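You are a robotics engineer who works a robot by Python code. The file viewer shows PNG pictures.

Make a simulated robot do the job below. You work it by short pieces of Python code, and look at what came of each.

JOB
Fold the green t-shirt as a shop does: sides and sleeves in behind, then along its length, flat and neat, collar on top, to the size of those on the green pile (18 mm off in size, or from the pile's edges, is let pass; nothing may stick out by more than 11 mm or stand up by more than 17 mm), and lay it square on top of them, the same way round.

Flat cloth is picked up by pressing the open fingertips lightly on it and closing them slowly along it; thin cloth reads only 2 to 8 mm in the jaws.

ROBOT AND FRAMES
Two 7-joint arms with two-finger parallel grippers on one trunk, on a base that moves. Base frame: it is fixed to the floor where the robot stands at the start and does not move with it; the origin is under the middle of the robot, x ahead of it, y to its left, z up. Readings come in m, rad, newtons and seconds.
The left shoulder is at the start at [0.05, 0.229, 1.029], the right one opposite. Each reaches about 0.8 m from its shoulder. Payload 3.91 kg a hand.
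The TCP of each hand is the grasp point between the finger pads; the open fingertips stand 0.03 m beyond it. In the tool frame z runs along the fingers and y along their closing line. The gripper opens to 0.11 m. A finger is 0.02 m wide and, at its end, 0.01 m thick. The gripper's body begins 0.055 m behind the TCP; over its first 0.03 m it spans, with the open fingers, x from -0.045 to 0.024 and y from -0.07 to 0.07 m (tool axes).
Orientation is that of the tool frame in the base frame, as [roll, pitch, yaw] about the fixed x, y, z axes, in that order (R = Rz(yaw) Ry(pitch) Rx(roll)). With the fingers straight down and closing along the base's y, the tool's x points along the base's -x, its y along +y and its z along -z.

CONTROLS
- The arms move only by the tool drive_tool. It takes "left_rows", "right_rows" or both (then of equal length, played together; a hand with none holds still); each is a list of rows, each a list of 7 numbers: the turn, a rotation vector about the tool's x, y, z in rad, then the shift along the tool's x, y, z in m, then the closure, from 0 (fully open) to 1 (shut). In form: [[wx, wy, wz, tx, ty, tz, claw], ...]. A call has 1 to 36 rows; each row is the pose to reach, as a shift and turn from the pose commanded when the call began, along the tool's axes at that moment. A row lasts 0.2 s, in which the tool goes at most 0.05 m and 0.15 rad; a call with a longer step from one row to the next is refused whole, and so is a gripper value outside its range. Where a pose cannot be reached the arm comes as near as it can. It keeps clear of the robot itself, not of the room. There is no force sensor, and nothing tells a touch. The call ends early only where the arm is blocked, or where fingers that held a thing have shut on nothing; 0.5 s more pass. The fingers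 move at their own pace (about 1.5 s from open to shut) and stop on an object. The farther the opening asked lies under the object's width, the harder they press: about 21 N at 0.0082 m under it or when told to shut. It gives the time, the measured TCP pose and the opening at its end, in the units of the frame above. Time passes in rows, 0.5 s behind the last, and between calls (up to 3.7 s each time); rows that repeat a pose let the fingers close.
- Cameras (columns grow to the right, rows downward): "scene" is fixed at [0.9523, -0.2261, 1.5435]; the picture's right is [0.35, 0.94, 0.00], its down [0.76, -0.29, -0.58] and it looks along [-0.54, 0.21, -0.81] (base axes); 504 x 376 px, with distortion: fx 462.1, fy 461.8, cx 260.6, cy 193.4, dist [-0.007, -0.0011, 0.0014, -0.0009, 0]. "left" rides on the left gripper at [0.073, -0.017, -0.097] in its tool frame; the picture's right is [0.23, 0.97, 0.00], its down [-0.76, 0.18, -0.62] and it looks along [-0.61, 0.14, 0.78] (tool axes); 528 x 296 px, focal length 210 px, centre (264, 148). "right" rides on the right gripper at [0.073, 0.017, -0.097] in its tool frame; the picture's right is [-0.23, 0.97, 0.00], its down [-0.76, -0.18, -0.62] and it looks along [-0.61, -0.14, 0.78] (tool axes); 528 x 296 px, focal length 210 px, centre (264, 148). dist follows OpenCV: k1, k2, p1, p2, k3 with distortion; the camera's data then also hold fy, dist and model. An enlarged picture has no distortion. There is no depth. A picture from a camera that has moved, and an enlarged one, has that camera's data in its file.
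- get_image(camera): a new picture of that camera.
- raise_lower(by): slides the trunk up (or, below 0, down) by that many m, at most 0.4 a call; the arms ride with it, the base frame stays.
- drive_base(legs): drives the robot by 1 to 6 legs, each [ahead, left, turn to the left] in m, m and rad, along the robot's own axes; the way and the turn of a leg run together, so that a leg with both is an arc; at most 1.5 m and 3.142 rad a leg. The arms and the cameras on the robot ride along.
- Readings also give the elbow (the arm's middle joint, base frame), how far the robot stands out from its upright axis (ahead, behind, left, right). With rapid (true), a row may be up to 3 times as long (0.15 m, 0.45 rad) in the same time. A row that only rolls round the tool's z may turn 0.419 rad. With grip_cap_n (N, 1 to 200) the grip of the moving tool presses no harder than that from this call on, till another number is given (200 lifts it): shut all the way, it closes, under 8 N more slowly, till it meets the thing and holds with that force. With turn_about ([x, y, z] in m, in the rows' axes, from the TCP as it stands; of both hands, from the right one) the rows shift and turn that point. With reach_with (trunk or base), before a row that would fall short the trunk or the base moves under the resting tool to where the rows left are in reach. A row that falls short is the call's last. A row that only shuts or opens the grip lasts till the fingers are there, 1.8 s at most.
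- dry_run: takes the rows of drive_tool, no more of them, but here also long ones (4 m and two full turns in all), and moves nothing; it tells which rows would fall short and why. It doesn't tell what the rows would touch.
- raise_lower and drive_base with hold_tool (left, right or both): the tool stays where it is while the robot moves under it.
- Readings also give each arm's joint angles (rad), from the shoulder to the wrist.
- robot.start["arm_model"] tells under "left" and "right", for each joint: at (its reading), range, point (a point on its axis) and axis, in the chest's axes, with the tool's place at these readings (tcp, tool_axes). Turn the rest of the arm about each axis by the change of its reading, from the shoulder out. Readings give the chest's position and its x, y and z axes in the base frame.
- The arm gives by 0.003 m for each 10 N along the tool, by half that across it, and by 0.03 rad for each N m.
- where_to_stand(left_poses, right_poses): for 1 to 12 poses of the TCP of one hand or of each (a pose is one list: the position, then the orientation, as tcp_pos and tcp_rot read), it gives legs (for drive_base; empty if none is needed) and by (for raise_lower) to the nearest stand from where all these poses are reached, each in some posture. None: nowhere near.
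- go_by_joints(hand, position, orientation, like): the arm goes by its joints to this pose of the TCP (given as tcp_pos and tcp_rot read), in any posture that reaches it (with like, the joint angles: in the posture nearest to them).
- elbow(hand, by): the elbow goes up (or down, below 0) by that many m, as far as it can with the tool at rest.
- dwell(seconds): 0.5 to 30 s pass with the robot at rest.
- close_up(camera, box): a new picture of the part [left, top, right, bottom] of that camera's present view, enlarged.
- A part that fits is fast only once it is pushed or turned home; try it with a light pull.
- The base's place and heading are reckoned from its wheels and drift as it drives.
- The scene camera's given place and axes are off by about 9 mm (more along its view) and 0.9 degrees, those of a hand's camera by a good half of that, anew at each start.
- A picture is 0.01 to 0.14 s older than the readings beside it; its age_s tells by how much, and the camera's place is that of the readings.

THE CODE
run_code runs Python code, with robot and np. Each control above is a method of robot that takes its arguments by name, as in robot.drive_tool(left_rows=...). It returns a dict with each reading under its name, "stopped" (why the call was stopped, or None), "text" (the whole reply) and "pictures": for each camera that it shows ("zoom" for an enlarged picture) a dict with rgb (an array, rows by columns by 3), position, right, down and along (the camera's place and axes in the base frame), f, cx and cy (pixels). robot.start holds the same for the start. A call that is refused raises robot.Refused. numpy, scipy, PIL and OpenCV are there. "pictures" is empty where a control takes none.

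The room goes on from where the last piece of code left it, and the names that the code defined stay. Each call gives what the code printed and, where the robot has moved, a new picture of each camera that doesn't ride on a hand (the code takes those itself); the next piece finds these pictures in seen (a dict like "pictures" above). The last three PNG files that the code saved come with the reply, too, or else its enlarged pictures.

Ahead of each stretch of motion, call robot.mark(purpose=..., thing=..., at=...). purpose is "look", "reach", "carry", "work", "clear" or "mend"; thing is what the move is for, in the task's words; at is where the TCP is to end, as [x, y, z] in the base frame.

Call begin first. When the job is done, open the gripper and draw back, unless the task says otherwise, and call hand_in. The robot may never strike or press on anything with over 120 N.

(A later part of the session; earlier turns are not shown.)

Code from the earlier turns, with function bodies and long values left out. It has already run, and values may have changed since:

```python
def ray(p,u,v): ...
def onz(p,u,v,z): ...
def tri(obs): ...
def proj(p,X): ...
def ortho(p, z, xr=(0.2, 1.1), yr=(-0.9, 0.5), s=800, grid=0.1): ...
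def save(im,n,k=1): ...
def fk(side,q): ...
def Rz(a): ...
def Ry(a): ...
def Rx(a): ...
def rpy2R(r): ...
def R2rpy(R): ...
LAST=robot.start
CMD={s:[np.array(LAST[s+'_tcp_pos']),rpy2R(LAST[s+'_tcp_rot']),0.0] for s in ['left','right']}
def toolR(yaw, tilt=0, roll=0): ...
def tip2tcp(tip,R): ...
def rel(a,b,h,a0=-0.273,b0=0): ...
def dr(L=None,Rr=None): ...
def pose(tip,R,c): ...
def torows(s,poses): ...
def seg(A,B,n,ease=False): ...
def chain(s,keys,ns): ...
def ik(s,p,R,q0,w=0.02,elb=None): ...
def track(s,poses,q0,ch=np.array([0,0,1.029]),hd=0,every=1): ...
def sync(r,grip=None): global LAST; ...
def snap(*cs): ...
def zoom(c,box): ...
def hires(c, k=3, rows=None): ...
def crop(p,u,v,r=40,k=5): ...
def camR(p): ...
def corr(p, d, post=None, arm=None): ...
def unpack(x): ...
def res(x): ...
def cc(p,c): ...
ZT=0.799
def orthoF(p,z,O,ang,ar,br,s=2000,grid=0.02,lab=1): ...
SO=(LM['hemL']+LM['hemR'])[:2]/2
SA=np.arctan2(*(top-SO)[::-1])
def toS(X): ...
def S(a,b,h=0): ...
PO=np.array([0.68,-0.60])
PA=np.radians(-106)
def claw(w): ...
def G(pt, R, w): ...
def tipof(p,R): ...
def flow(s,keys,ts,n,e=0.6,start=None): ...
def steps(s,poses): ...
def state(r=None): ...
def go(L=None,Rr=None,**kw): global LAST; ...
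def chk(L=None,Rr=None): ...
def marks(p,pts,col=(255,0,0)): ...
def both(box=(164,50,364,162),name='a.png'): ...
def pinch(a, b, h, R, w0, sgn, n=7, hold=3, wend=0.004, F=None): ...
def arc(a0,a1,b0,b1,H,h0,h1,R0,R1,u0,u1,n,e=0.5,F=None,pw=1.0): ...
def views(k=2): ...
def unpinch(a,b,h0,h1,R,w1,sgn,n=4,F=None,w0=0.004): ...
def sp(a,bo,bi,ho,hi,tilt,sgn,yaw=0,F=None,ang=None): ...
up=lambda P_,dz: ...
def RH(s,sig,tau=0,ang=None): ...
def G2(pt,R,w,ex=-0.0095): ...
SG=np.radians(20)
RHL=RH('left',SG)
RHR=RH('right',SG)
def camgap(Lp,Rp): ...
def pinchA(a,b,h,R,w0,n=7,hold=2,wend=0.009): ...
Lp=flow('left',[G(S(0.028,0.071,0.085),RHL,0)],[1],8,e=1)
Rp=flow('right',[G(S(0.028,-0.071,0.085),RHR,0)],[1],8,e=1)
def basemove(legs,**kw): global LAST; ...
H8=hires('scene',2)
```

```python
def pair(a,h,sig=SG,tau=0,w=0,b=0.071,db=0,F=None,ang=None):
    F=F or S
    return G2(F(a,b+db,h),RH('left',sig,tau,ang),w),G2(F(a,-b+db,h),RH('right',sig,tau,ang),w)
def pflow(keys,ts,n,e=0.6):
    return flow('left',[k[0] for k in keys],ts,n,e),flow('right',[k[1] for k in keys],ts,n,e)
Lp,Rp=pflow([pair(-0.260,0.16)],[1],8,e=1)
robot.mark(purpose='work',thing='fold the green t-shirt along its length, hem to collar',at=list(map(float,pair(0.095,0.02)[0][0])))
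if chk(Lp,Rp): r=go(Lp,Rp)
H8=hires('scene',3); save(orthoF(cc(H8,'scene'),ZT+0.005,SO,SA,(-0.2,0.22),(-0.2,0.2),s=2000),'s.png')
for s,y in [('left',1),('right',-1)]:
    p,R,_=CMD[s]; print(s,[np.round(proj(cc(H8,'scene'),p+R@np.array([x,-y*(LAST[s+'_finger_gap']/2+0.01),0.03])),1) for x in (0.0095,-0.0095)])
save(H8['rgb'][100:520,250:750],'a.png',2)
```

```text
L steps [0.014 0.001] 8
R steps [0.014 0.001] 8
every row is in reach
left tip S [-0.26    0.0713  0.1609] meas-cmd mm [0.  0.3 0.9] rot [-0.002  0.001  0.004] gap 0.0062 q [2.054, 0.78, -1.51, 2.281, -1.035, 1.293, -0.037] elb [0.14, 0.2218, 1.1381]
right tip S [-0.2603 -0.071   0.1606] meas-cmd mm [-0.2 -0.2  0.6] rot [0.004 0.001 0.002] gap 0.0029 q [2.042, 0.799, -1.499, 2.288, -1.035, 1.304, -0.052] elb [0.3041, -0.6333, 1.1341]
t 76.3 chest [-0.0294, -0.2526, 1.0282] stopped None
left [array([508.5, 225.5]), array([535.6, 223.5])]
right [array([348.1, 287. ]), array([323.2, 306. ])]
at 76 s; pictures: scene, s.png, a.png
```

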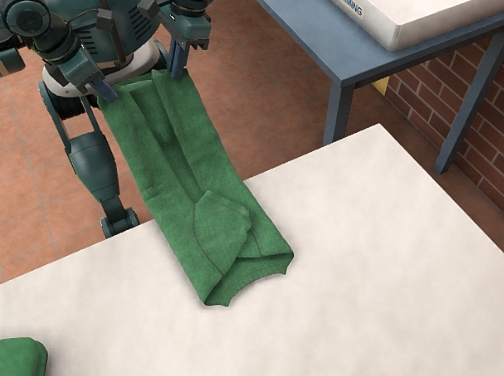

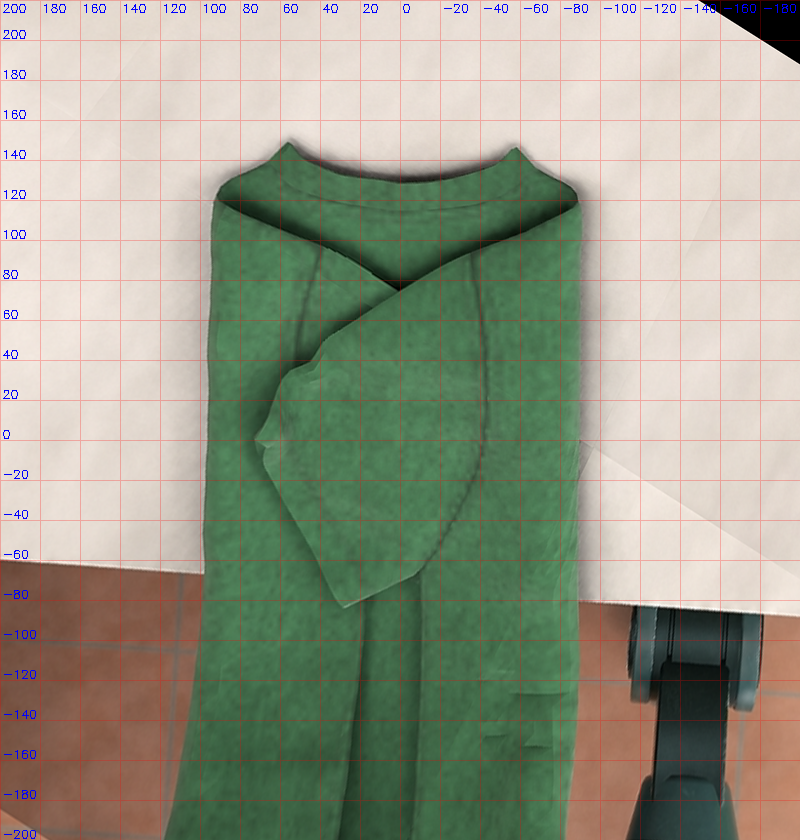

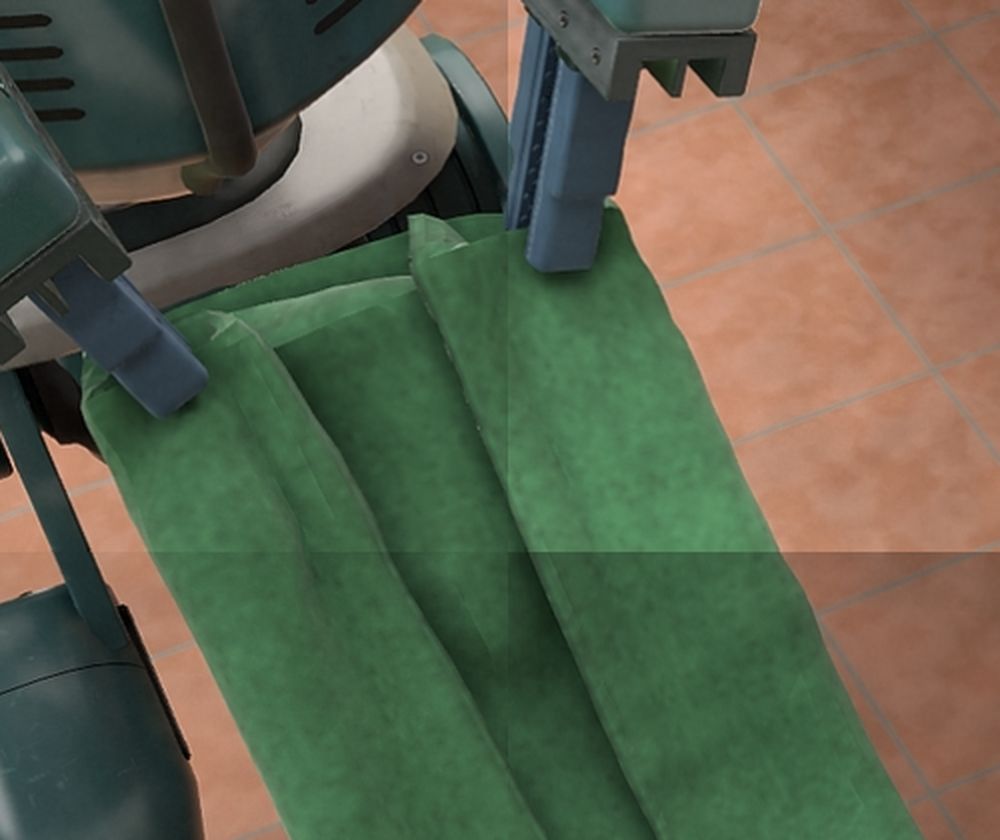

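```python
K=[pair(-0.254,0.184),pair(-0.19,0.207),pair(-0.11,0.213),pair(-0.03,0.176,tau=0.03),pair(0.03,0.115,tau=0.07),pair(0.068,0.06,tau=0.1)]
Lp,Rp=pflow(K,[0.10,0.28,0.47,0.68,0.86,1],22,e=0.4)
print([toS(tipof(p,R)).round(3)[[0,2]] for p,R,c in Lp])
e=pair(0.095,0.02,tau=0.12)
if chk(Lp+[e[0]],Rp+[e[1]]): r=go(Lp,Rp)
H9={c:hires(c,2) for c in ['left','right','scene']}; C9={c:cc(H9[c],c) for c in H9}
save(np.hstack([orthoF(C9[c],ZT+0.005,SO,SA,(-0.16,0.22),(-0.14,0.14),s=1800) for c in ['scene','left','right']]),'s.png')
s=views(); save(zoom('scene',[130,130,350,320])['rgb'],'a.png',2)
```

```text
[array([-0.26 ,  0.168]), array([-0.258,  0.176]), array([-0.254,  0.184]), array([-0.244,  0.192]), array([-0.229,  0.198]), array([-0.209,  0.203]), array([-0.187,  0.208]), array([-0.165,  0.211]), array([-0.142,  0.214]), array([-0.12 ,  0.214]), array([-0.098,  0.211]), array([-0.077,  0.204]), array([-0.056,  0.194]), array([-0.037,  0.181]), array([-0.018,  0.166]), array([-0.001,  0.15 ]), array([0.015, 0.133]), array([0.029, 0.117]), array([0.041, 0.1  ]), array([0.051, 0.085]), array([0.06 , 0.072]), array([0.068, 0.06 ])]
L steps [0.048 0.02 ] 23
R steps [0.048 0.02 ] 23
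every row is in reach
left tip S [0.0674 0.0706 0.0593] meas-cmd mm [-0.4 -0.5 -0.7] rot [-0.001  0.002 -0.004] gap 0.0062 q [1.682, 0.325, -1.651, 1.011, -1.239, 1.299, -0.937] elb [0.2541, 0.117, 1.06]
right tip S [ 0.0684 -0.0716  0.0603] meas-cmd mm [ 0.5 -0.5  0.3] rot [ 0.    -0.002 -0.004] gap 0.0029 q [1.682, 0.337, -1.646, 1.018, -1.244, 1.3, -0.937] elb [0.371, -0.493, 1.0601]
t 81.7 chest [-0.0295, -0.2526, 1.028] stopped None
at 82 s; pictures: scene, s.png, h.png, a.png
```

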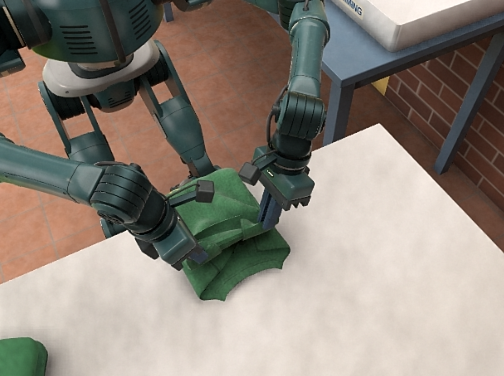

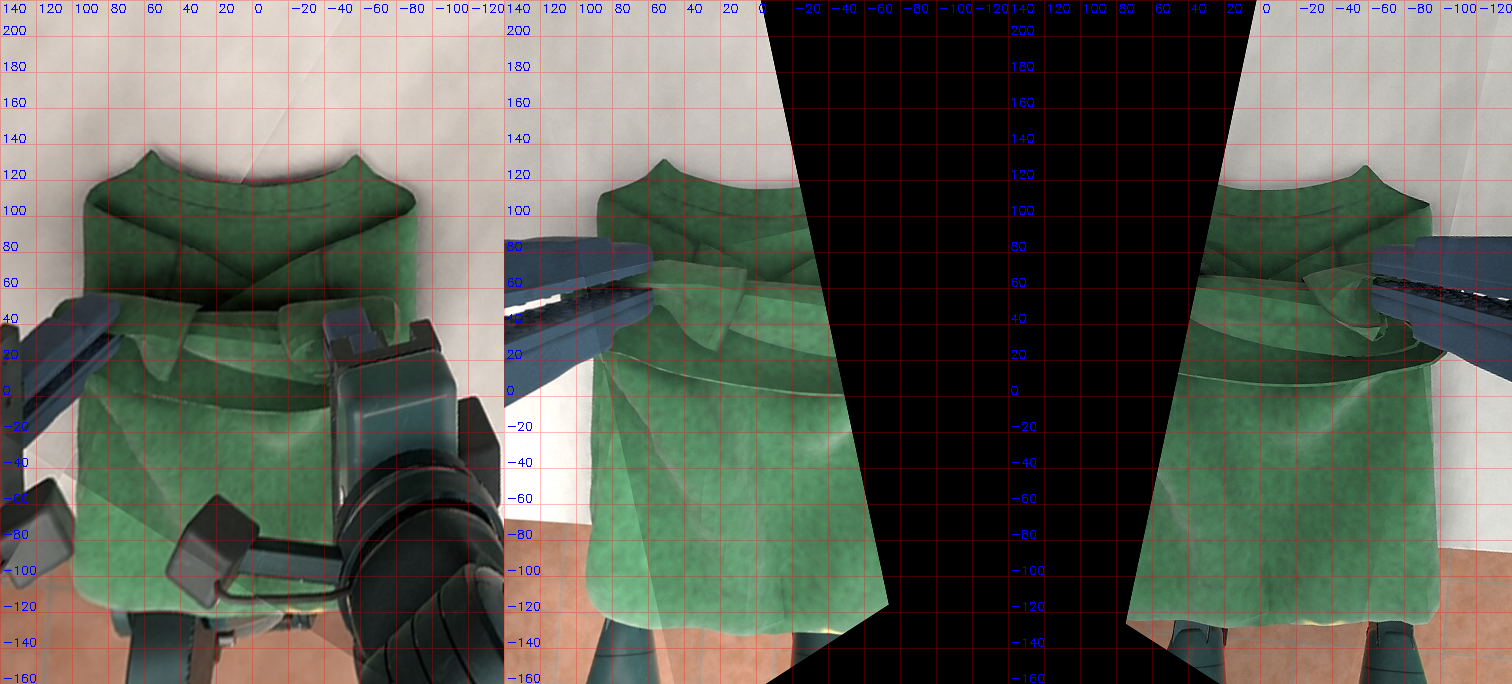

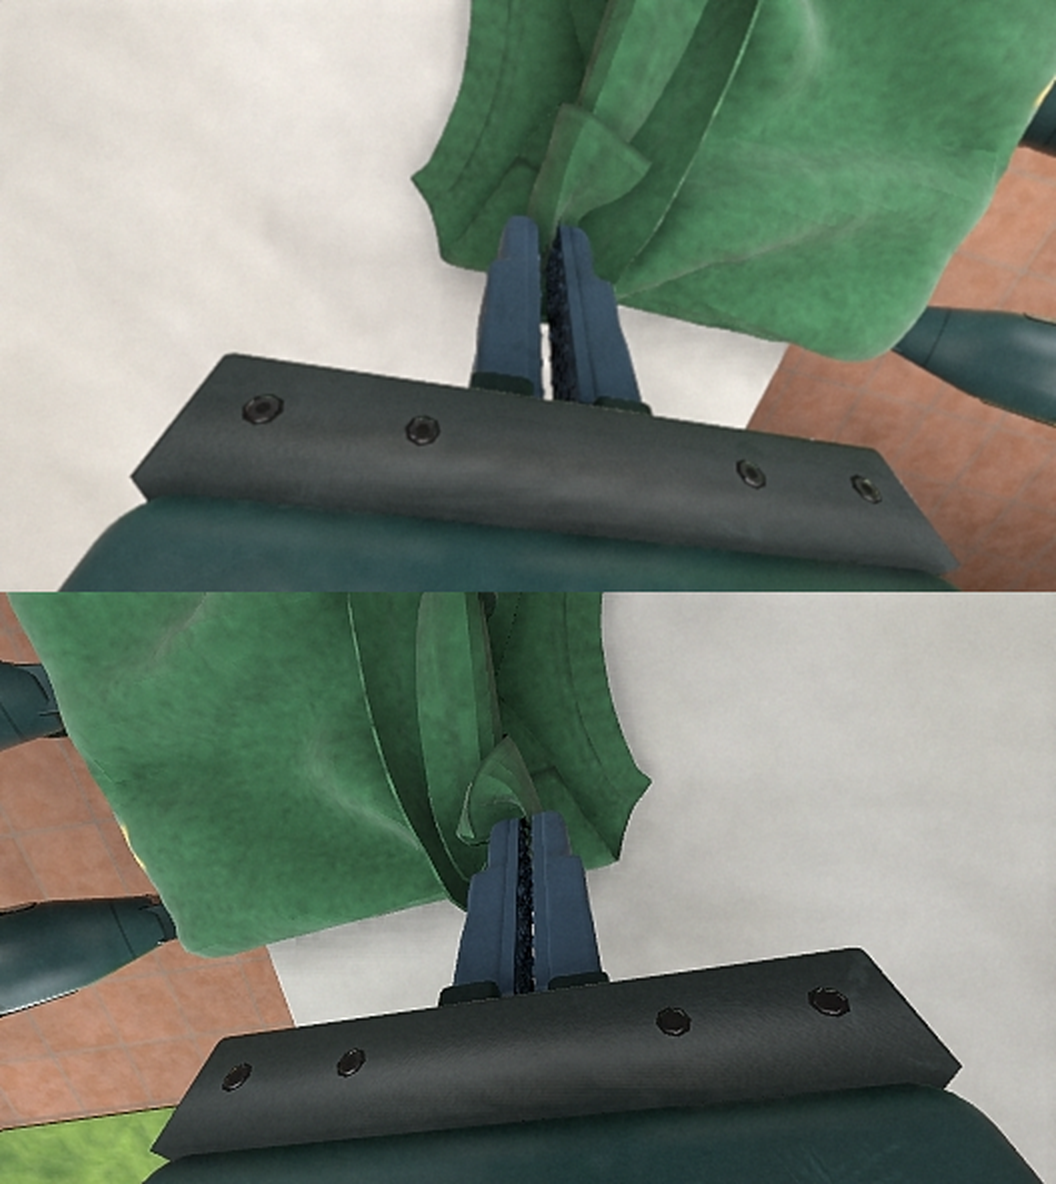

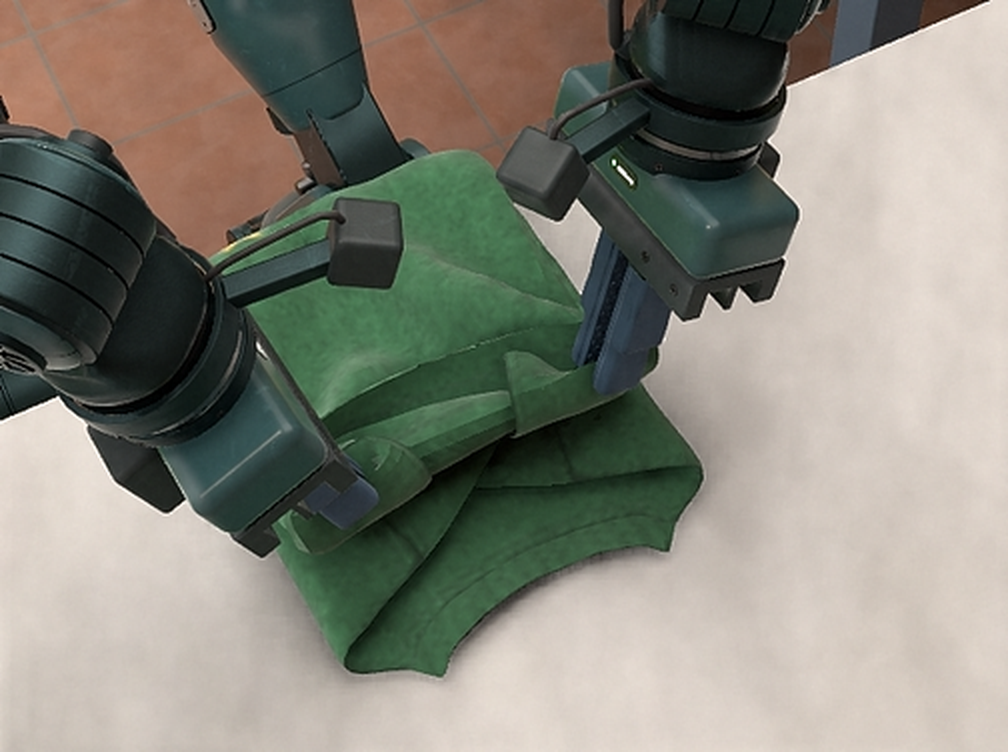

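```python
Lp,Rp=pflow([pair(0.077,0.032,tau=0.1,db=-0.003)],[1],5,e=1)
r=go(Lp,Rp)
robot.mark(purpose='clear',thing='let go of the hem of the green t-shirt',at=list(map(float,pair(0.08,0.09)[0][0])))
Lp,Rp=pflow([pair(0.088,0.034,tau=0.1,db=-0.003,w=0.03)],[1],3,e=0)
L2=flow('left',[pair(0.092,0.095,tau=0.1,db=-0.003,w=0.03,b=0.075)[0]],[1],6,e=1,start=Lp[-1]); R2_=flow('right',[pair(0.092,0.095,tau=0.1,db=-0.003,w=0.03,b=0.075)[1]],[1],6,e=1,start=Rp[-1])
if chk(Lp+L2,Rp+R2_): r=go(Lp+L2,Rp+R2_)
def look3(z=0.015,ar=(-0.16,0.2),br=(-0.14,0.14)):
    global HH,CC
    HH={c:hires(c,2) for c in ['left','right','scene']}; CC={c:cc(HH[c],c) for c in HH}
    save(np.hstack([orthoF(CC[c],ZT+z,SO,SA,ar,br,s=1800) for c in ['scene','left','right']]),'s.png')
look3(); s=views(); save(zoom('scene',[130,130,350,320])['rgb'],'a.png',2)
```

```text
left tip S [0.0763 0.0677 0.0308] meas-cmd mm [-0.5 -0.4 -1.2] rot [-0.002  0.003 -0.005] gap 0.0062 q [1.63, 0.291, -1.658, 0.948, -1.253, 1.264, -0.976] elb [0.259, 0.108, 1.044]
right tip S [ 0.0773 -0.0753  0.0326] meas-cmd mm [ 0.6 -1.2  0.6] rot [-0.    -0.    -0.004] gap 0.0029 q [1.632, 0.316, -1.651, 0.96, -1.258, 1.269, -0.984] elb [0.3731, -0.487, 1.044]
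t 83.2 chest [-0.0294, -0.2526, 1.028] stopped None
L steps [0.015 0.   ] 9
R steps [0.015 0.   ] 9
every row is in reach
left tip S [0.0916 0.0722 0.0945] meas-cmd mm [-0.3  0.1 -0.5] rot [-0.     0.004 -0.005] gap 0.0298 q [1.717, 0.218, -1.613, 0.771, -1.213, 1.403, -1.045] elb [0.265, 0.0869, 1.0721]
right tip S [ 0.092  -0.0785  0.096 ] meas-cmd mm [ 0.2 -0.5  1. ] rot [-0.001  0.002 -0.003] gap 0.0302 q [1.717, 0.243, -1.607, 0.785, -1.22, 1.407, -1.049] elb [0.3711, -0.4638, 1.0719]
t 85.8 chest [-0.0295, -0.2526, 1.028] stopped None
at 86 s; pictures: scene, s.png, h.png, a.png
```

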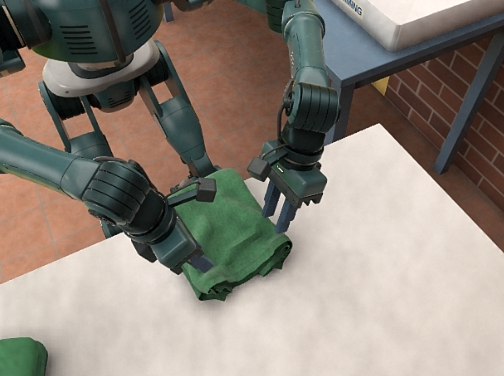

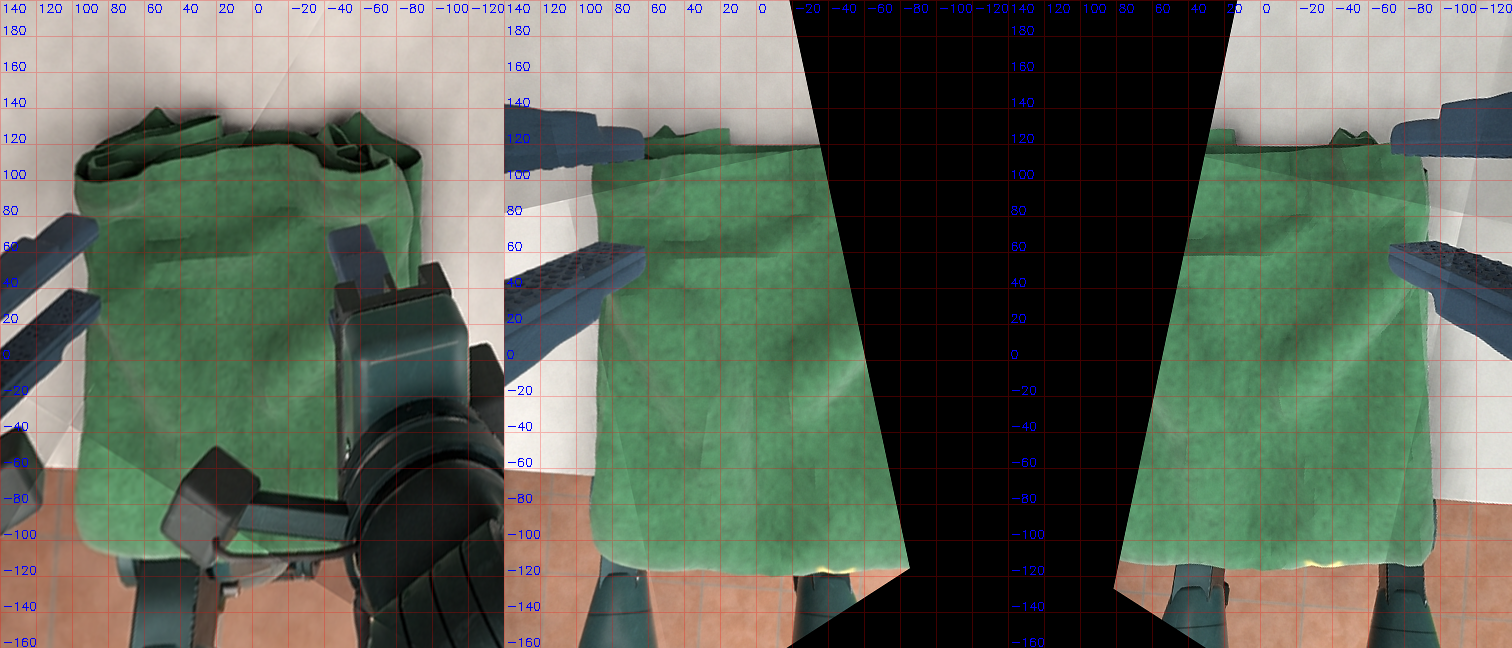

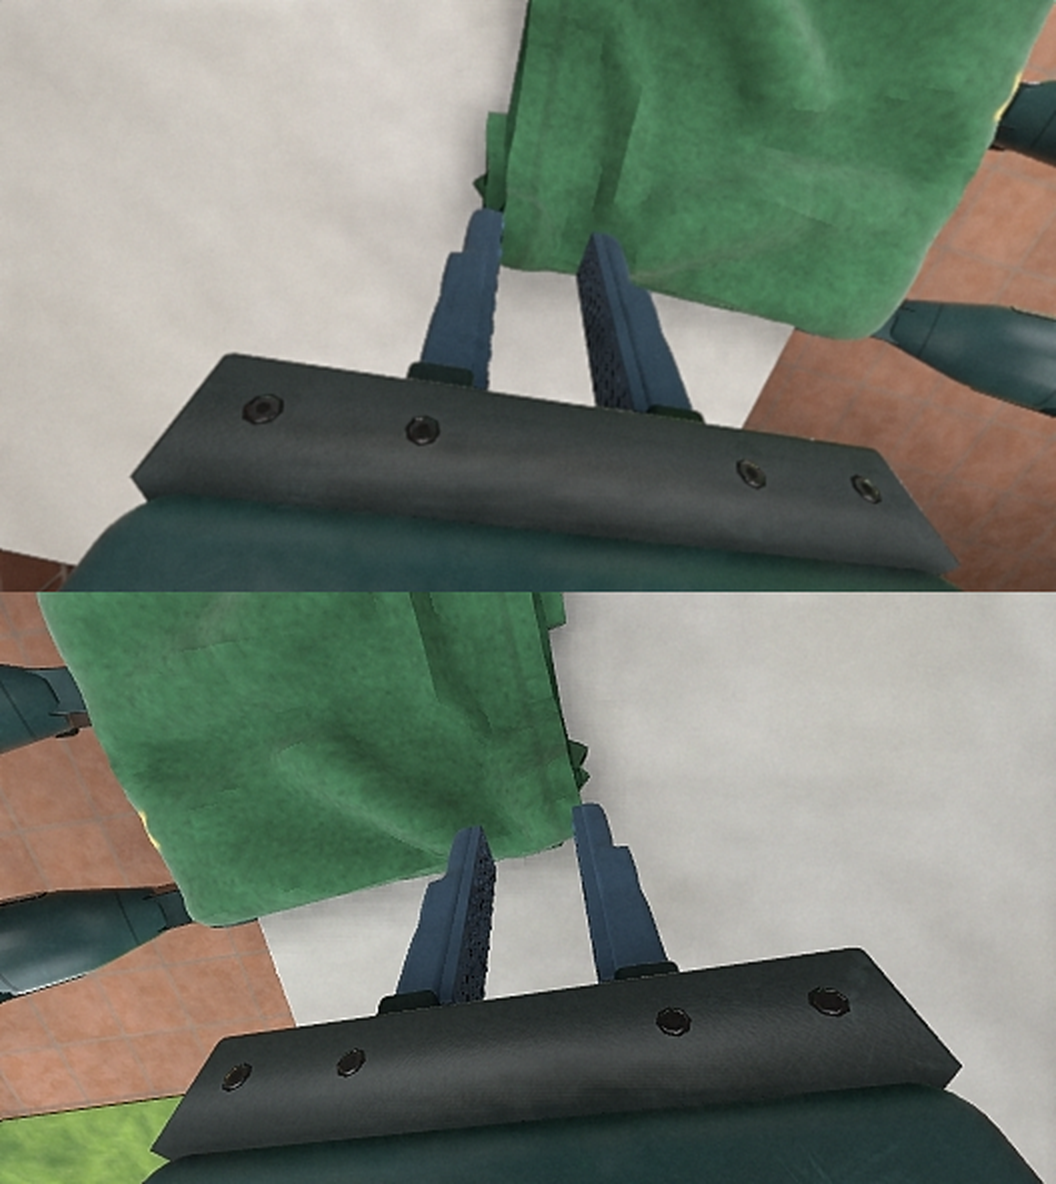

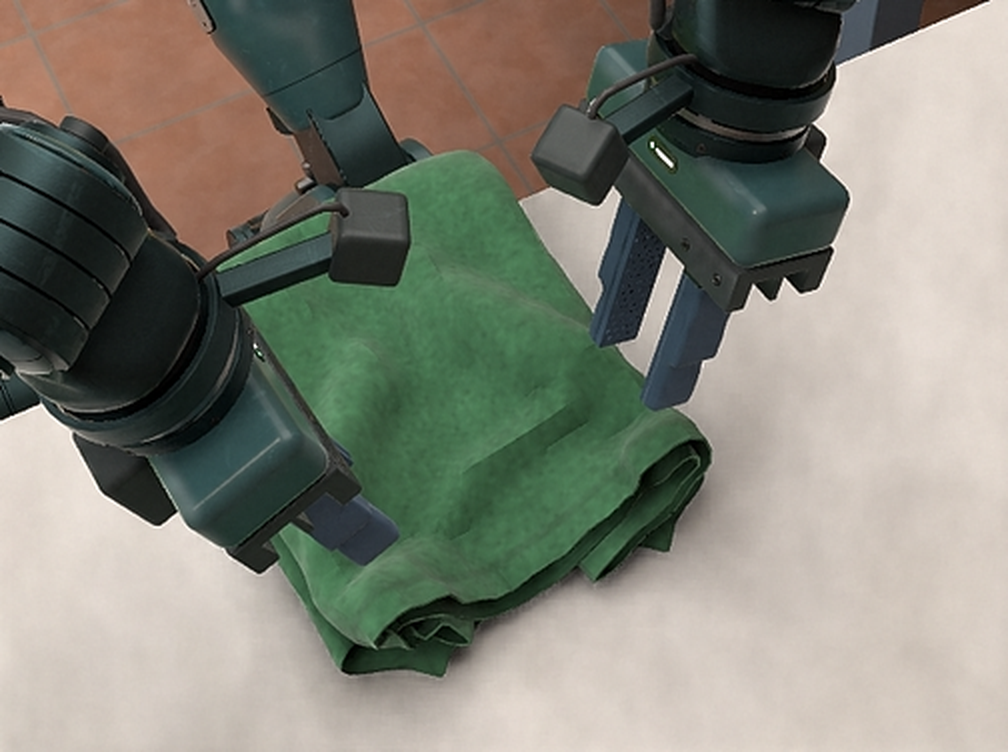

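```python
state()
Za=zoom('scene',[255,222,303,272]); Zb=zoom('scene',[188,262,242,308])
save(np.hstack([Zb['rgb'],Za['rgb']]),'a.png',1.5)
Zl=zoom('left',[215,30,335,150]); Zr=zoom('right',[215,40,335,150])
save(np.hstack([Zl['rgb'],Zr['rgb']]),'b.png',1.5)
```

```text
left tip S [0.0916 0.0722 0.0945] meas-cmd mm [-0.3  0.1 -0.5] rot [-0.     0.004 -0.005] gap 0.0298 q [1.717, 0.218, -1.613, 0.771, -1.213, 1.403, -1.045] elb [0.265, 0.0869, 1.0721]
right tip S [ 0.092  -0.0785  0.096 ] meas-cmd mm [ 0.2 -0.5  1. ] rot [-0.001  0.002 -0.003] gap 0.0302 q [1.717, 0.243, -1.607, 0.785, -1.22, 1.407, -1.049] elb [0.3711, -0.4638, 1.0719]
t 85.8 chest [-0.0295, -0.2526, 1.028] stopped None
at 86 s; pictures: a.png, b.png
```

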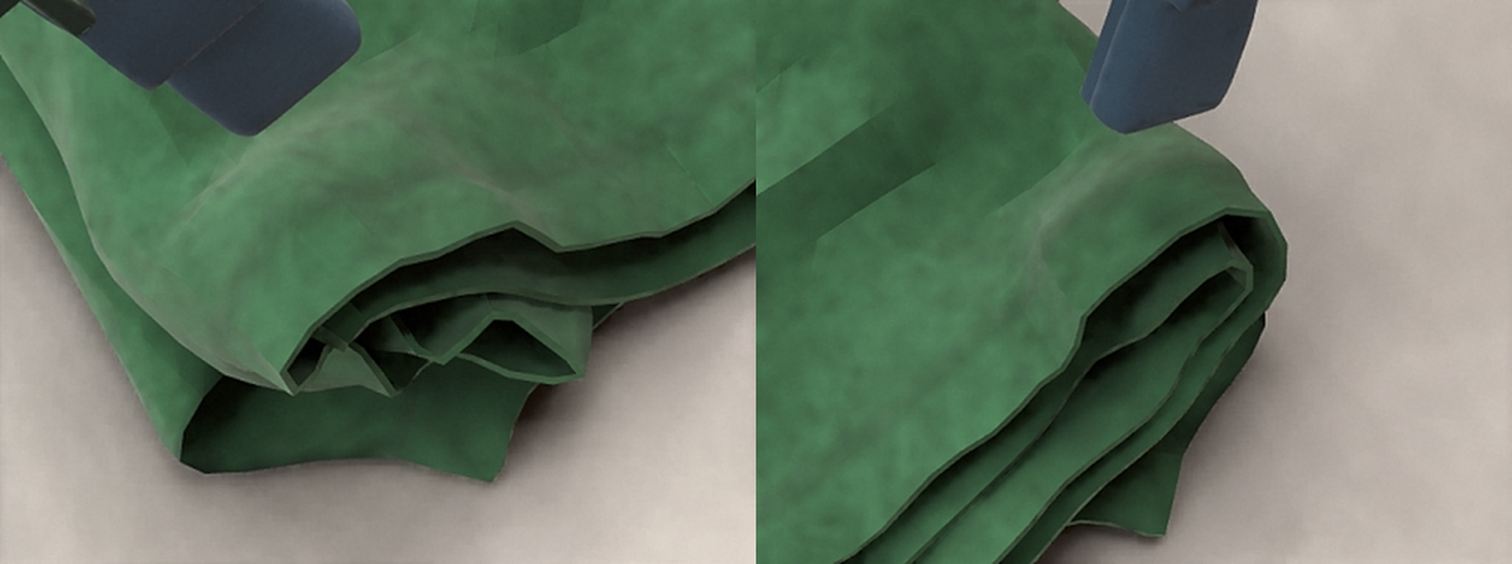

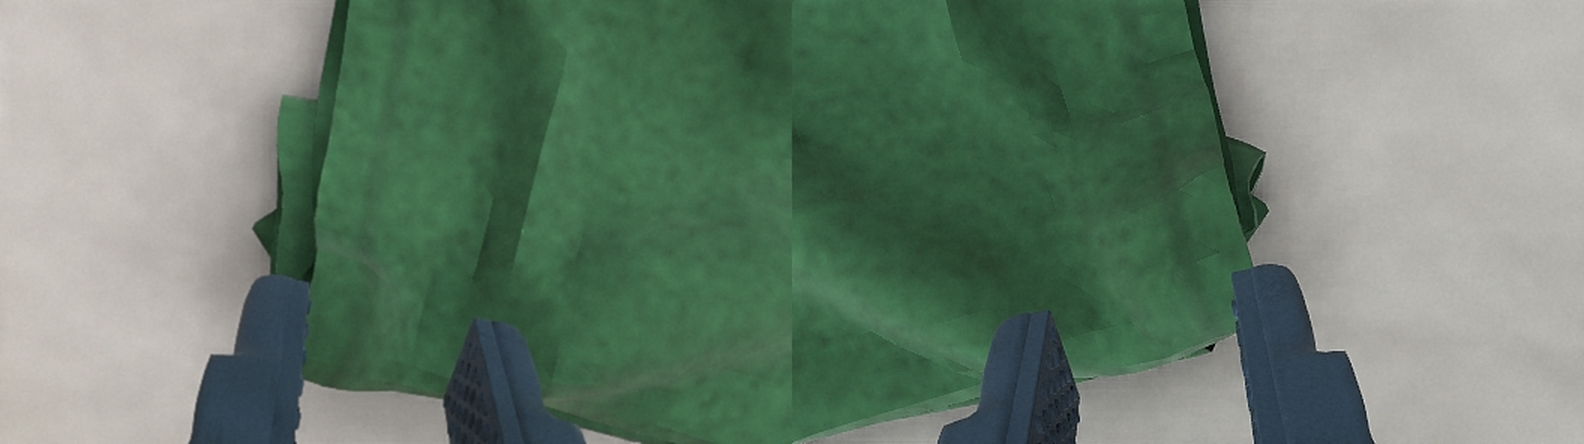

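```python
TS=np.radians(65); DB=-0.003
K=[pair(-0.02,0.112,tau=0.45,w=0.055,db=DB,b=0.074),pair(-0.125,0.09,tau=0.92,w=0.08,db=DB,b=0.072),pair(-0.148,0.04,tau=TS,w=0.08,db=DB),pair(-0.14,0.012,tau=TS,w=0.08,db=DB)]
Lp,Rp=pflow(K,[0.33,0.66,0.87,1],20,e=0.6)
for p,R,c in Lp[::2]:
    w=(1-c)*0.11; print(toS(p+R@np.array([-0.0095,w/2+0.01,0.03])).round(3),toS(p+R@np.array([-0.0095,-w/2,0.03])).round(3))
e=pair(-0.087,0.010,tau=TS,w=0.08,db=DB)
ok=chk(Lp+seg(Lp[-1],e[0],3),Rp+seg(Rp[-1],e[1],3)); print(camgap(Lp,Rp))
```

```text
[0.058 0.072 0.093] [0.1   0.072 0.099]
[0.032 0.072 0.096] [0.078 0.072 0.105]
[-0.004  0.072  0.098] [0.049 0.072 0.114]
[-0.046  0.071  0.096] [0.012 0.071 0.123]
[-0.092  0.07   0.089] [-0.031  0.07   0.129]
[-0.133  0.07   0.071] [-0.074  0.07   0.129]
[-0.16   0.069  0.043] [-0.108  0.069  0.117]
[-0.169  0.068  0.011] [-0.128  0.068  0.091]
[-0.168  0.068 -0.013] [-0.13   0.068  0.069]
[-0.163  0.068 -0.028] [-0.125  0.068  0.053]
L steps [0.025 0.096] 23
R steps [0.025 0.096] 23
left hand would fall short: row 13, 14, 15, 16, 17, 18, 19, 20, 21, 22, 23 (row 13: joint 4 at its end (1 is at the shoulder); short by 0.011 m and 0.052 rad; another posture of the arm reaches the last pose; with reach_with the robot looks for a place from which the rows are in reach)
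right hand would fall short: row 13, 14, 15, 16, 17, 18, 19, 20, 21, 22, 23 (row 13: joint 4 at its end (1 is at the shoulder); short by 0.015 m and 0.07 rad; another posture of the arm reaches the last pose; with reach_with the robot looks for a place from which the rows are in reach)
0.06529214507036694
at 86 s; pictures: scene
```

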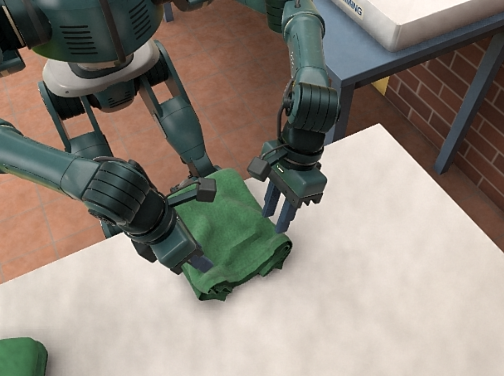

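```python
QA=PA+np.pi; QO=np.r_[PO,0]+Rz(PA)@np.array([0.006,0.003,0])
def Q(a,b,h=0): return np.r_[QO[:2],ZT]+Rz(QA)@np.array([a,b,h])
def emu(ps,stand,dz):
    # poses as they would be relative to the robot if it stood at 'stand' with the trunk dz higher
    x,y,th=stand; c=np.array(LAST['chest position']); th0=LAST['robot x, y, heading'][2]; M=Rz(th0-th)
    return [(M@(p-np.array([x,y,0]))+np.array([c[0],c[1],-dz]),M@R,cl) for p,R,cl in ps]
def brief(L,Rr):
    t=robot.dry_run(left_rows=torows('left',L),right_rows=torows('right',Rr))['text']
    return ' | '.join(x.split('; another')[0].split('; with reach')[0] for x in t.split('\n'))
here=(LAST['chest position'][0],LAST['chest position'][1],LAST['robot x, y, heading'][2])
for dz in [0.06,0.09,0.12]:
    print('grip',dz,brief(emu(Lp+seg(Lp[-1],e[0],3),here,dz),emu(Rp+seg(Rp[-1],e[1],3),here,dz)))
def layK(t0,t1):
    return [pair(-0.135,0.29,tau=t0,F=Q,ang=QA),pair(-0.06,0.22,tau=(2*t0+t1)/3,F=Q,ang=QA),pair(0.02,0.14,tau=(t0+2*t1)/3,F=Q,ang=QA),pair(0.095,0.068,tau=t1,F=Q,ang=QA),pair(0.14,0.085,tau=t1,F=Q,ang=QA)]
for dz in [0.09]:
  for stand in [(0.26,-0.47,0.2),(0.26,-0.42,0.2),(0.25,-0.47,0.35),(0.26,-0.52,0.3),(0.26,-0.42,0.13)]:
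    for t0,t1 in [(-0.3,-0.6),(-0.5,-0.6)]:
        Ks=layK(t0,t1); h0=pair(-0.12,0.27)
        KL=emu([h0[0]],here,dz)+emu([k[0] for k in Ks],stand,dz); KR=emu([h0[1]],here,dz)+emu([k[1] for k in Ks],stand,dz)
        ns=[4,10,3,3,3,2]
        print(dz,stand,t0,t1,brief(chain('left',KL,ns),chain('right',KR,ns)))
```

```text
grip 0.06 left hand would fall short: row 13, 14, 15, 16, 17, 18, 19, 20, 21, 22, 23 (row 13: joint 4, 5 at its end (1 is at the shoulder); short by 0.007 m and 0.035 rad | right hand would fall short: row 13, 14, 15, 16, 17, 18, 19, 20, 21, 22, 23 (row 13: joint 4, 5 at its end (1 is at the shoulder); short by 0.008 m and 0.035 rad
grip 0.09 left hand would fall short: row 13, 14, 15, 16, 17, 18, 19, 20, 21, 22, 23 (row 13: joint 5 at its end (1 is at the shoulder); short by 0.018 m and 0.07 rad | right hand would fall short: row 13, 14, 15, 16, 17, 18, 19, 20, 21, 22, 23 (row 13: joint 5 at its end (1 is at the shoulder); short by 0.019 m and 0.087 rad
grip 0.12 left hand would fall short: row 12, 13, 14, 15, 16, 17, 18, 19, 20, 21, 22, 23 (row 12: joint 5 at its end (1 is at the shoulder); short by 0.008 m and 0.035 rad | right hand would fall short: row 12, 13, 14, 15, 16, 17, 18, 19, 20, 21, 22, 23 (row 12: joint 5 at its end (1 is at the shoulder); short by 0.008 m and 0.035 rad
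0.09 (0.26, -0.47, 0.2) -0.3 -0.6 left hand would fall short: row 14 (row 14: the arm would meet the robot's body; short by 0.026 m and 0.07 rad
0.09 (0.26, -0.47, 0.2) -0.5 -0.6 every row is in reach
0.09 (0.26, -0.42, 0.2) -0.3 -0.6 left hand would fall short: row 13, 14, 15, 16 (row 13: the arm would meet the robot's body; short by 0.032 m and 0.087 rad
0.09 (0.26, -0.42, 0.2) -0.5 -0.6 left hand would fall short: row 14 (row 14: the arm would meet the robot's body; short by 0.043 m and 0.122 rad | right hand would fall short: row 14 (row 14: joint 3, 6 at its end (1 is at the shoulder); short by 0.024 m and 0.087 rad
0.09 (0.25, -0.47, 0.35) -0.3 -0.6 left hand would fall short: row 13, 14, 15, 16 (row 13: the arm would meet the robot's body; short by 0.021 m and 0.052 rad | right hand would fall short: row 14 (row 14: joint 3, 6 at its end (1 is at the shoulder); short by 0.023 m and 0.07 rad
0.09 (0.25, -0.47, 0.35) -0.5 -0.6 left hand would fall short: row 14 (row 14: the arm would meet the robot's body; short by 0.034 m and 0.087 rad | right hand would fall short: row 13, 14, 15 (row 13: joint 3, 6 at its end (1 is at the shoulder); short by 0.01 m and 0.035 rad
0.09 (0.26, -0.52, 0.3) -0.3 -0.6 every row is in reach
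0.09 (0.26, -0.52, 0.3) -0.5 -0.6 every row is in reach
0.09 (0.26, -0.42, 0.13) -0.3 -0.6 left hand would fall short: row 13, 14, 15 (row 13: the arm would meet the robot's body; short by 0.016 m and 0.052 rad
0.09 (0.26, -0.42, 0.13) -0.5 -0.6 left hand would fall short: row 14 (row 14: joint 2 at its end (1 is at the shoulder); short by 0.009 m and 0.035 rad
at 86 s; pictures: scene
```

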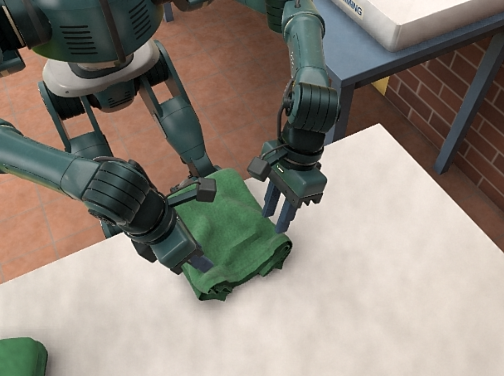

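```python
def gripK(ts,sg,ab=-0.143):
    f=lambda a,h,t,w,b=0.071: pair(a,h,sig=sg,tau=t,w=w,db=DB,b=b)
    return [f(-0.02,0.112,0.4*ts,0.055,0.074),f(-0.115,0.09,0.8*ts,0.075,0.072),f(ab-0.004,0.04,ts,0.075),f(ab,0.012,ts,0.075),f(-0.087,0.010,ts,0.075),f(-0.10,0.10,0.7*ts,0),f(-0.07,0.27,0,0)]
for back in [0,0.06,0.12]:
  for dz in [0,0.05,0.09]:
    o=[]
    for ts,sg in [(40,20),(50,20),(60,20),(50,28),(60,28)]:
        Ks=gripK(np.radians(ts),np.radians(sg)); st=(here[0]-back*np.cos(SA),here[1]-back*np.sin(SA),here[2])
        ns=[3,3,3,2,2,3,3]
        t=brief(chain('left',emu([k[0] for k in Ks],st,dz),ns),chain('right',emu([k[1] for k in Ks],st,dz),ns))
        o.append('%d/%d: '%(ts,sg)+('OK' if t.startswith('every') else t.split('(row')[1].split('(1 is')[0][:34]))
    print(back,dz,o)
```

```text
0 0 ['40/20: OK', '50/20:  9: joint 4 at its end ', '60/20:  8: joint 4 at its end ', '50/28:  9: joint 4 at its end ', '60/28:  8: joint 4 at its end ']
0 0.05 ['40/20: OK', '50/20:  9: joint 4, 5 at its end ', '60/20:  8: joint 4, 5 at its end ', '50/28:  9: joint 4, 5 at its end ', '60/28:  8: joint 4, 5 at its end ']
0 0.09 ['40/20: OK', '50/20:  8: joint 5 at its end ', '60/20:  7: joint 5 at its end ', '50/28:  9: joint 5 at its end ', '60/28:  7: joint 5 at its end ']
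0.06 0 ['40/20: OK', '50/20: OK', '60/20:  9: joint 5 at its end ', '50/28: OK', '60/28:  11: joint 5 at its end ']
0.06 0.05 ['40/20: OK', '50/20:  11: joint 5 at its end ', '60/20:  8: joint 5 at its end ', '50/28: OK', '60/28:  9: joint 5 at its end ']
0.06 0.09 ['40/20: OK', '50/20:  9: joint 5 at its end ', '60/20:  8: joint 5 at its end ', '50/28: OK', '60/28: OK']
0.12 0 ['40/20: OK', '50/20: OK', '60/20:  10: joint 5 at its end ', '50/28: OK', '60/28: OK']
0.12 0.05 ['40/20: OK', '50/20: OK', '60/20:  9: joint 5 at its end ', '50/28: OK', '60/28: OK']
0.12 0.09 ['40/20: OK', '50/20:  11: joint 5 at its end ', '60/20:  8: joint 5 at its end ', '50/28: OK', '60/28: OK']
at 86 s; pictures: scene
```

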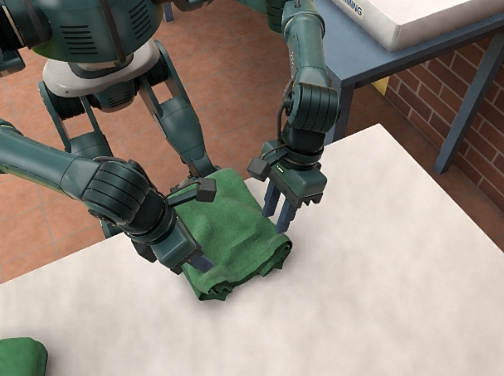

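```python
def lp(a,h,t,w,b=0.071,wc=None):
    P_=pair(a+w/2*np.cos(t),h+w/2*np.sin(t),tau=t,w=w if wc is None else wc,db=DB,b=b); return P_
def gripK(t):
    return [pair(-0.01,0.105,tau=0.45*t,w=0.06,db=DB,b=0.074),lp(-0.128,0.05,0.88*t,0.1,0.072),lp(-0.142,-0.005,t,0.1),lp(-0.132,-0.032,t,0.1)]
for td in [45,50,55]:
    t=np.radians(td); Lp,Rp=pflow(gripK(t),[0.33,0.66,0.86,1],19,e=0.6)
    rest=[lp(-0.094,-0.032,t,0.1),lp(-0.088,0.004,t,0.05),lp(-0.088,0.004,t,0.012),pair(-0.07,0.10,tau=0.7*t,db=DB),pair(-0.05,0.27,db=DB)]
    L_=list(Lp);R_=list(Rp)
    for k in rest: L_+=seg(L_[-1],k[0],3);R_+=seg(R_[-1],k[1],3)
    print(td,brief(L_,R_),np.round(steps('left',Lp),3))
```

```text
45 every row is in reach [0.021 0.075]
50 every row is in reach [0.021 0.083]
55 left hand would fall short: row 16, 17, 18, 19, 20, 21, 22, 27, 28 (row 16: joint 5 at its end (1 is at the shoulder); short by 0.005 m and 0.0 rad | right hand would fall short: row 16, 17, 18, 19, 20, 21, 22, 27, 28 (row 16: joint 5 at its end (1 is at the shoulder); short by 0.008 m and 0.0 rad [0.022 0.091]
at 86 s; pictures: scene
```

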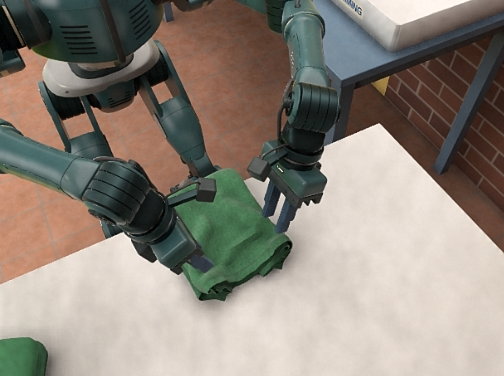

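```python
TS=np.radians(48); Lp,Rp=pflow(gripK(TS),[0.33,0.66,0.86,1],18,e=0.6)
for p,R,c in Lp:
    w=(1-c)*0.11; print(toS(p+R@np.array([-0.0095,w/2+0.01,0.03])).round(3)[[0,2]],toS(p+R@np.array([-0.0095,w/2,0.03])).round(3)[[0,2]],toS(p+R@np.array([-0.0095,-w/2,0.03])).round(3)[[0,2]])
robot.mark(purpose='reach',thing='folded edge of the green t-shirt',at=list(map(float,lp(-0.088,0.004,TS,0.012)[0][0])))
if chk(Lp,Rp): r=go(Lp,Rp)
look3(z=0.001,ar=(-0.18,0.18)); s=views(); save(zoom('scene',[130,130,350,320])['rgb'],'a.png',2)
```

```text
[0.057 0.093] [0.067 0.094] [0.099 0.098]
[0.044 0.093] [0.054 0.095] [0.089 0.1  ]
[0.028 0.093] [0.037 0.095] [0.077 0.103]
[0.009 0.094] [0.018 0.096] [0.062 0.106]
[-0.012  0.093] [-0.002  0.096] [0.046 0.11 ]
[-0.034  0.092] [-0.024  0.095] [0.029 0.114]
[-0.056  0.089] [-0.047  0.093] [0.011 0.118]
[-0.079  0.084] [-0.07   0.089] [-0.006  0.122]
[-0.099  0.076] [-0.091  0.081] [-0.023  0.125]
[-0.117  0.064] [-0.109  0.07 ] [-0.038  0.124]
[-0.132  0.048] [-0.125  0.055] [-0.051  0.119]
[-0.142  0.03 ] [-0.134  0.037] [-0.063  0.107]
[-0.147  0.011] [-0.14   0.018] [-0.071  0.091]
[-0.149 -0.006] [-0.142  0.001] [-0.075  0.075]
[-0.148 -0.019] [-0.141 -0.012] [-0.074  0.063]
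[-0.145 -0.028] [-0.138 -0.021] [-0.071  0.054]
[-0.141 -0.035] [-0.135 -0.027] [-0.068  0.047]
[-0.139 -0.039] [-0.132 -0.032] [-0.065  0.042]
L steps [0.022 0.084] 18
R steps [0.022 0.084] 18
every row is in reach
left tip S [-0.0992  0.0676  0.0051] meas-cmd mm [-0.6 -0.4  0. ] rot [-0.006  0.001  0.   ] gap 0.1003 q [1.616, 0.721, -1.965, 2.344, -2.751, 1.103, 0.298] elb [0.18, 0.216, 1.0329]
right tip S [-0.0982 -0.0739  0.006 ] meas-cmd mm [0.3 0.2 0.8] rot [ 0.003 -0.003 -0.002] gap 0.1008 q [1.581, 0.775, -1.932, 2.356, -2.756, 1.091, 0.244] elb [0.3329, -0.623, 1.0249]
t 90.5 chest [-0.0297, -0.2527, 1.0296] stopped None
at 91 s; pictures: scene, s.png, h.png, a.png
```

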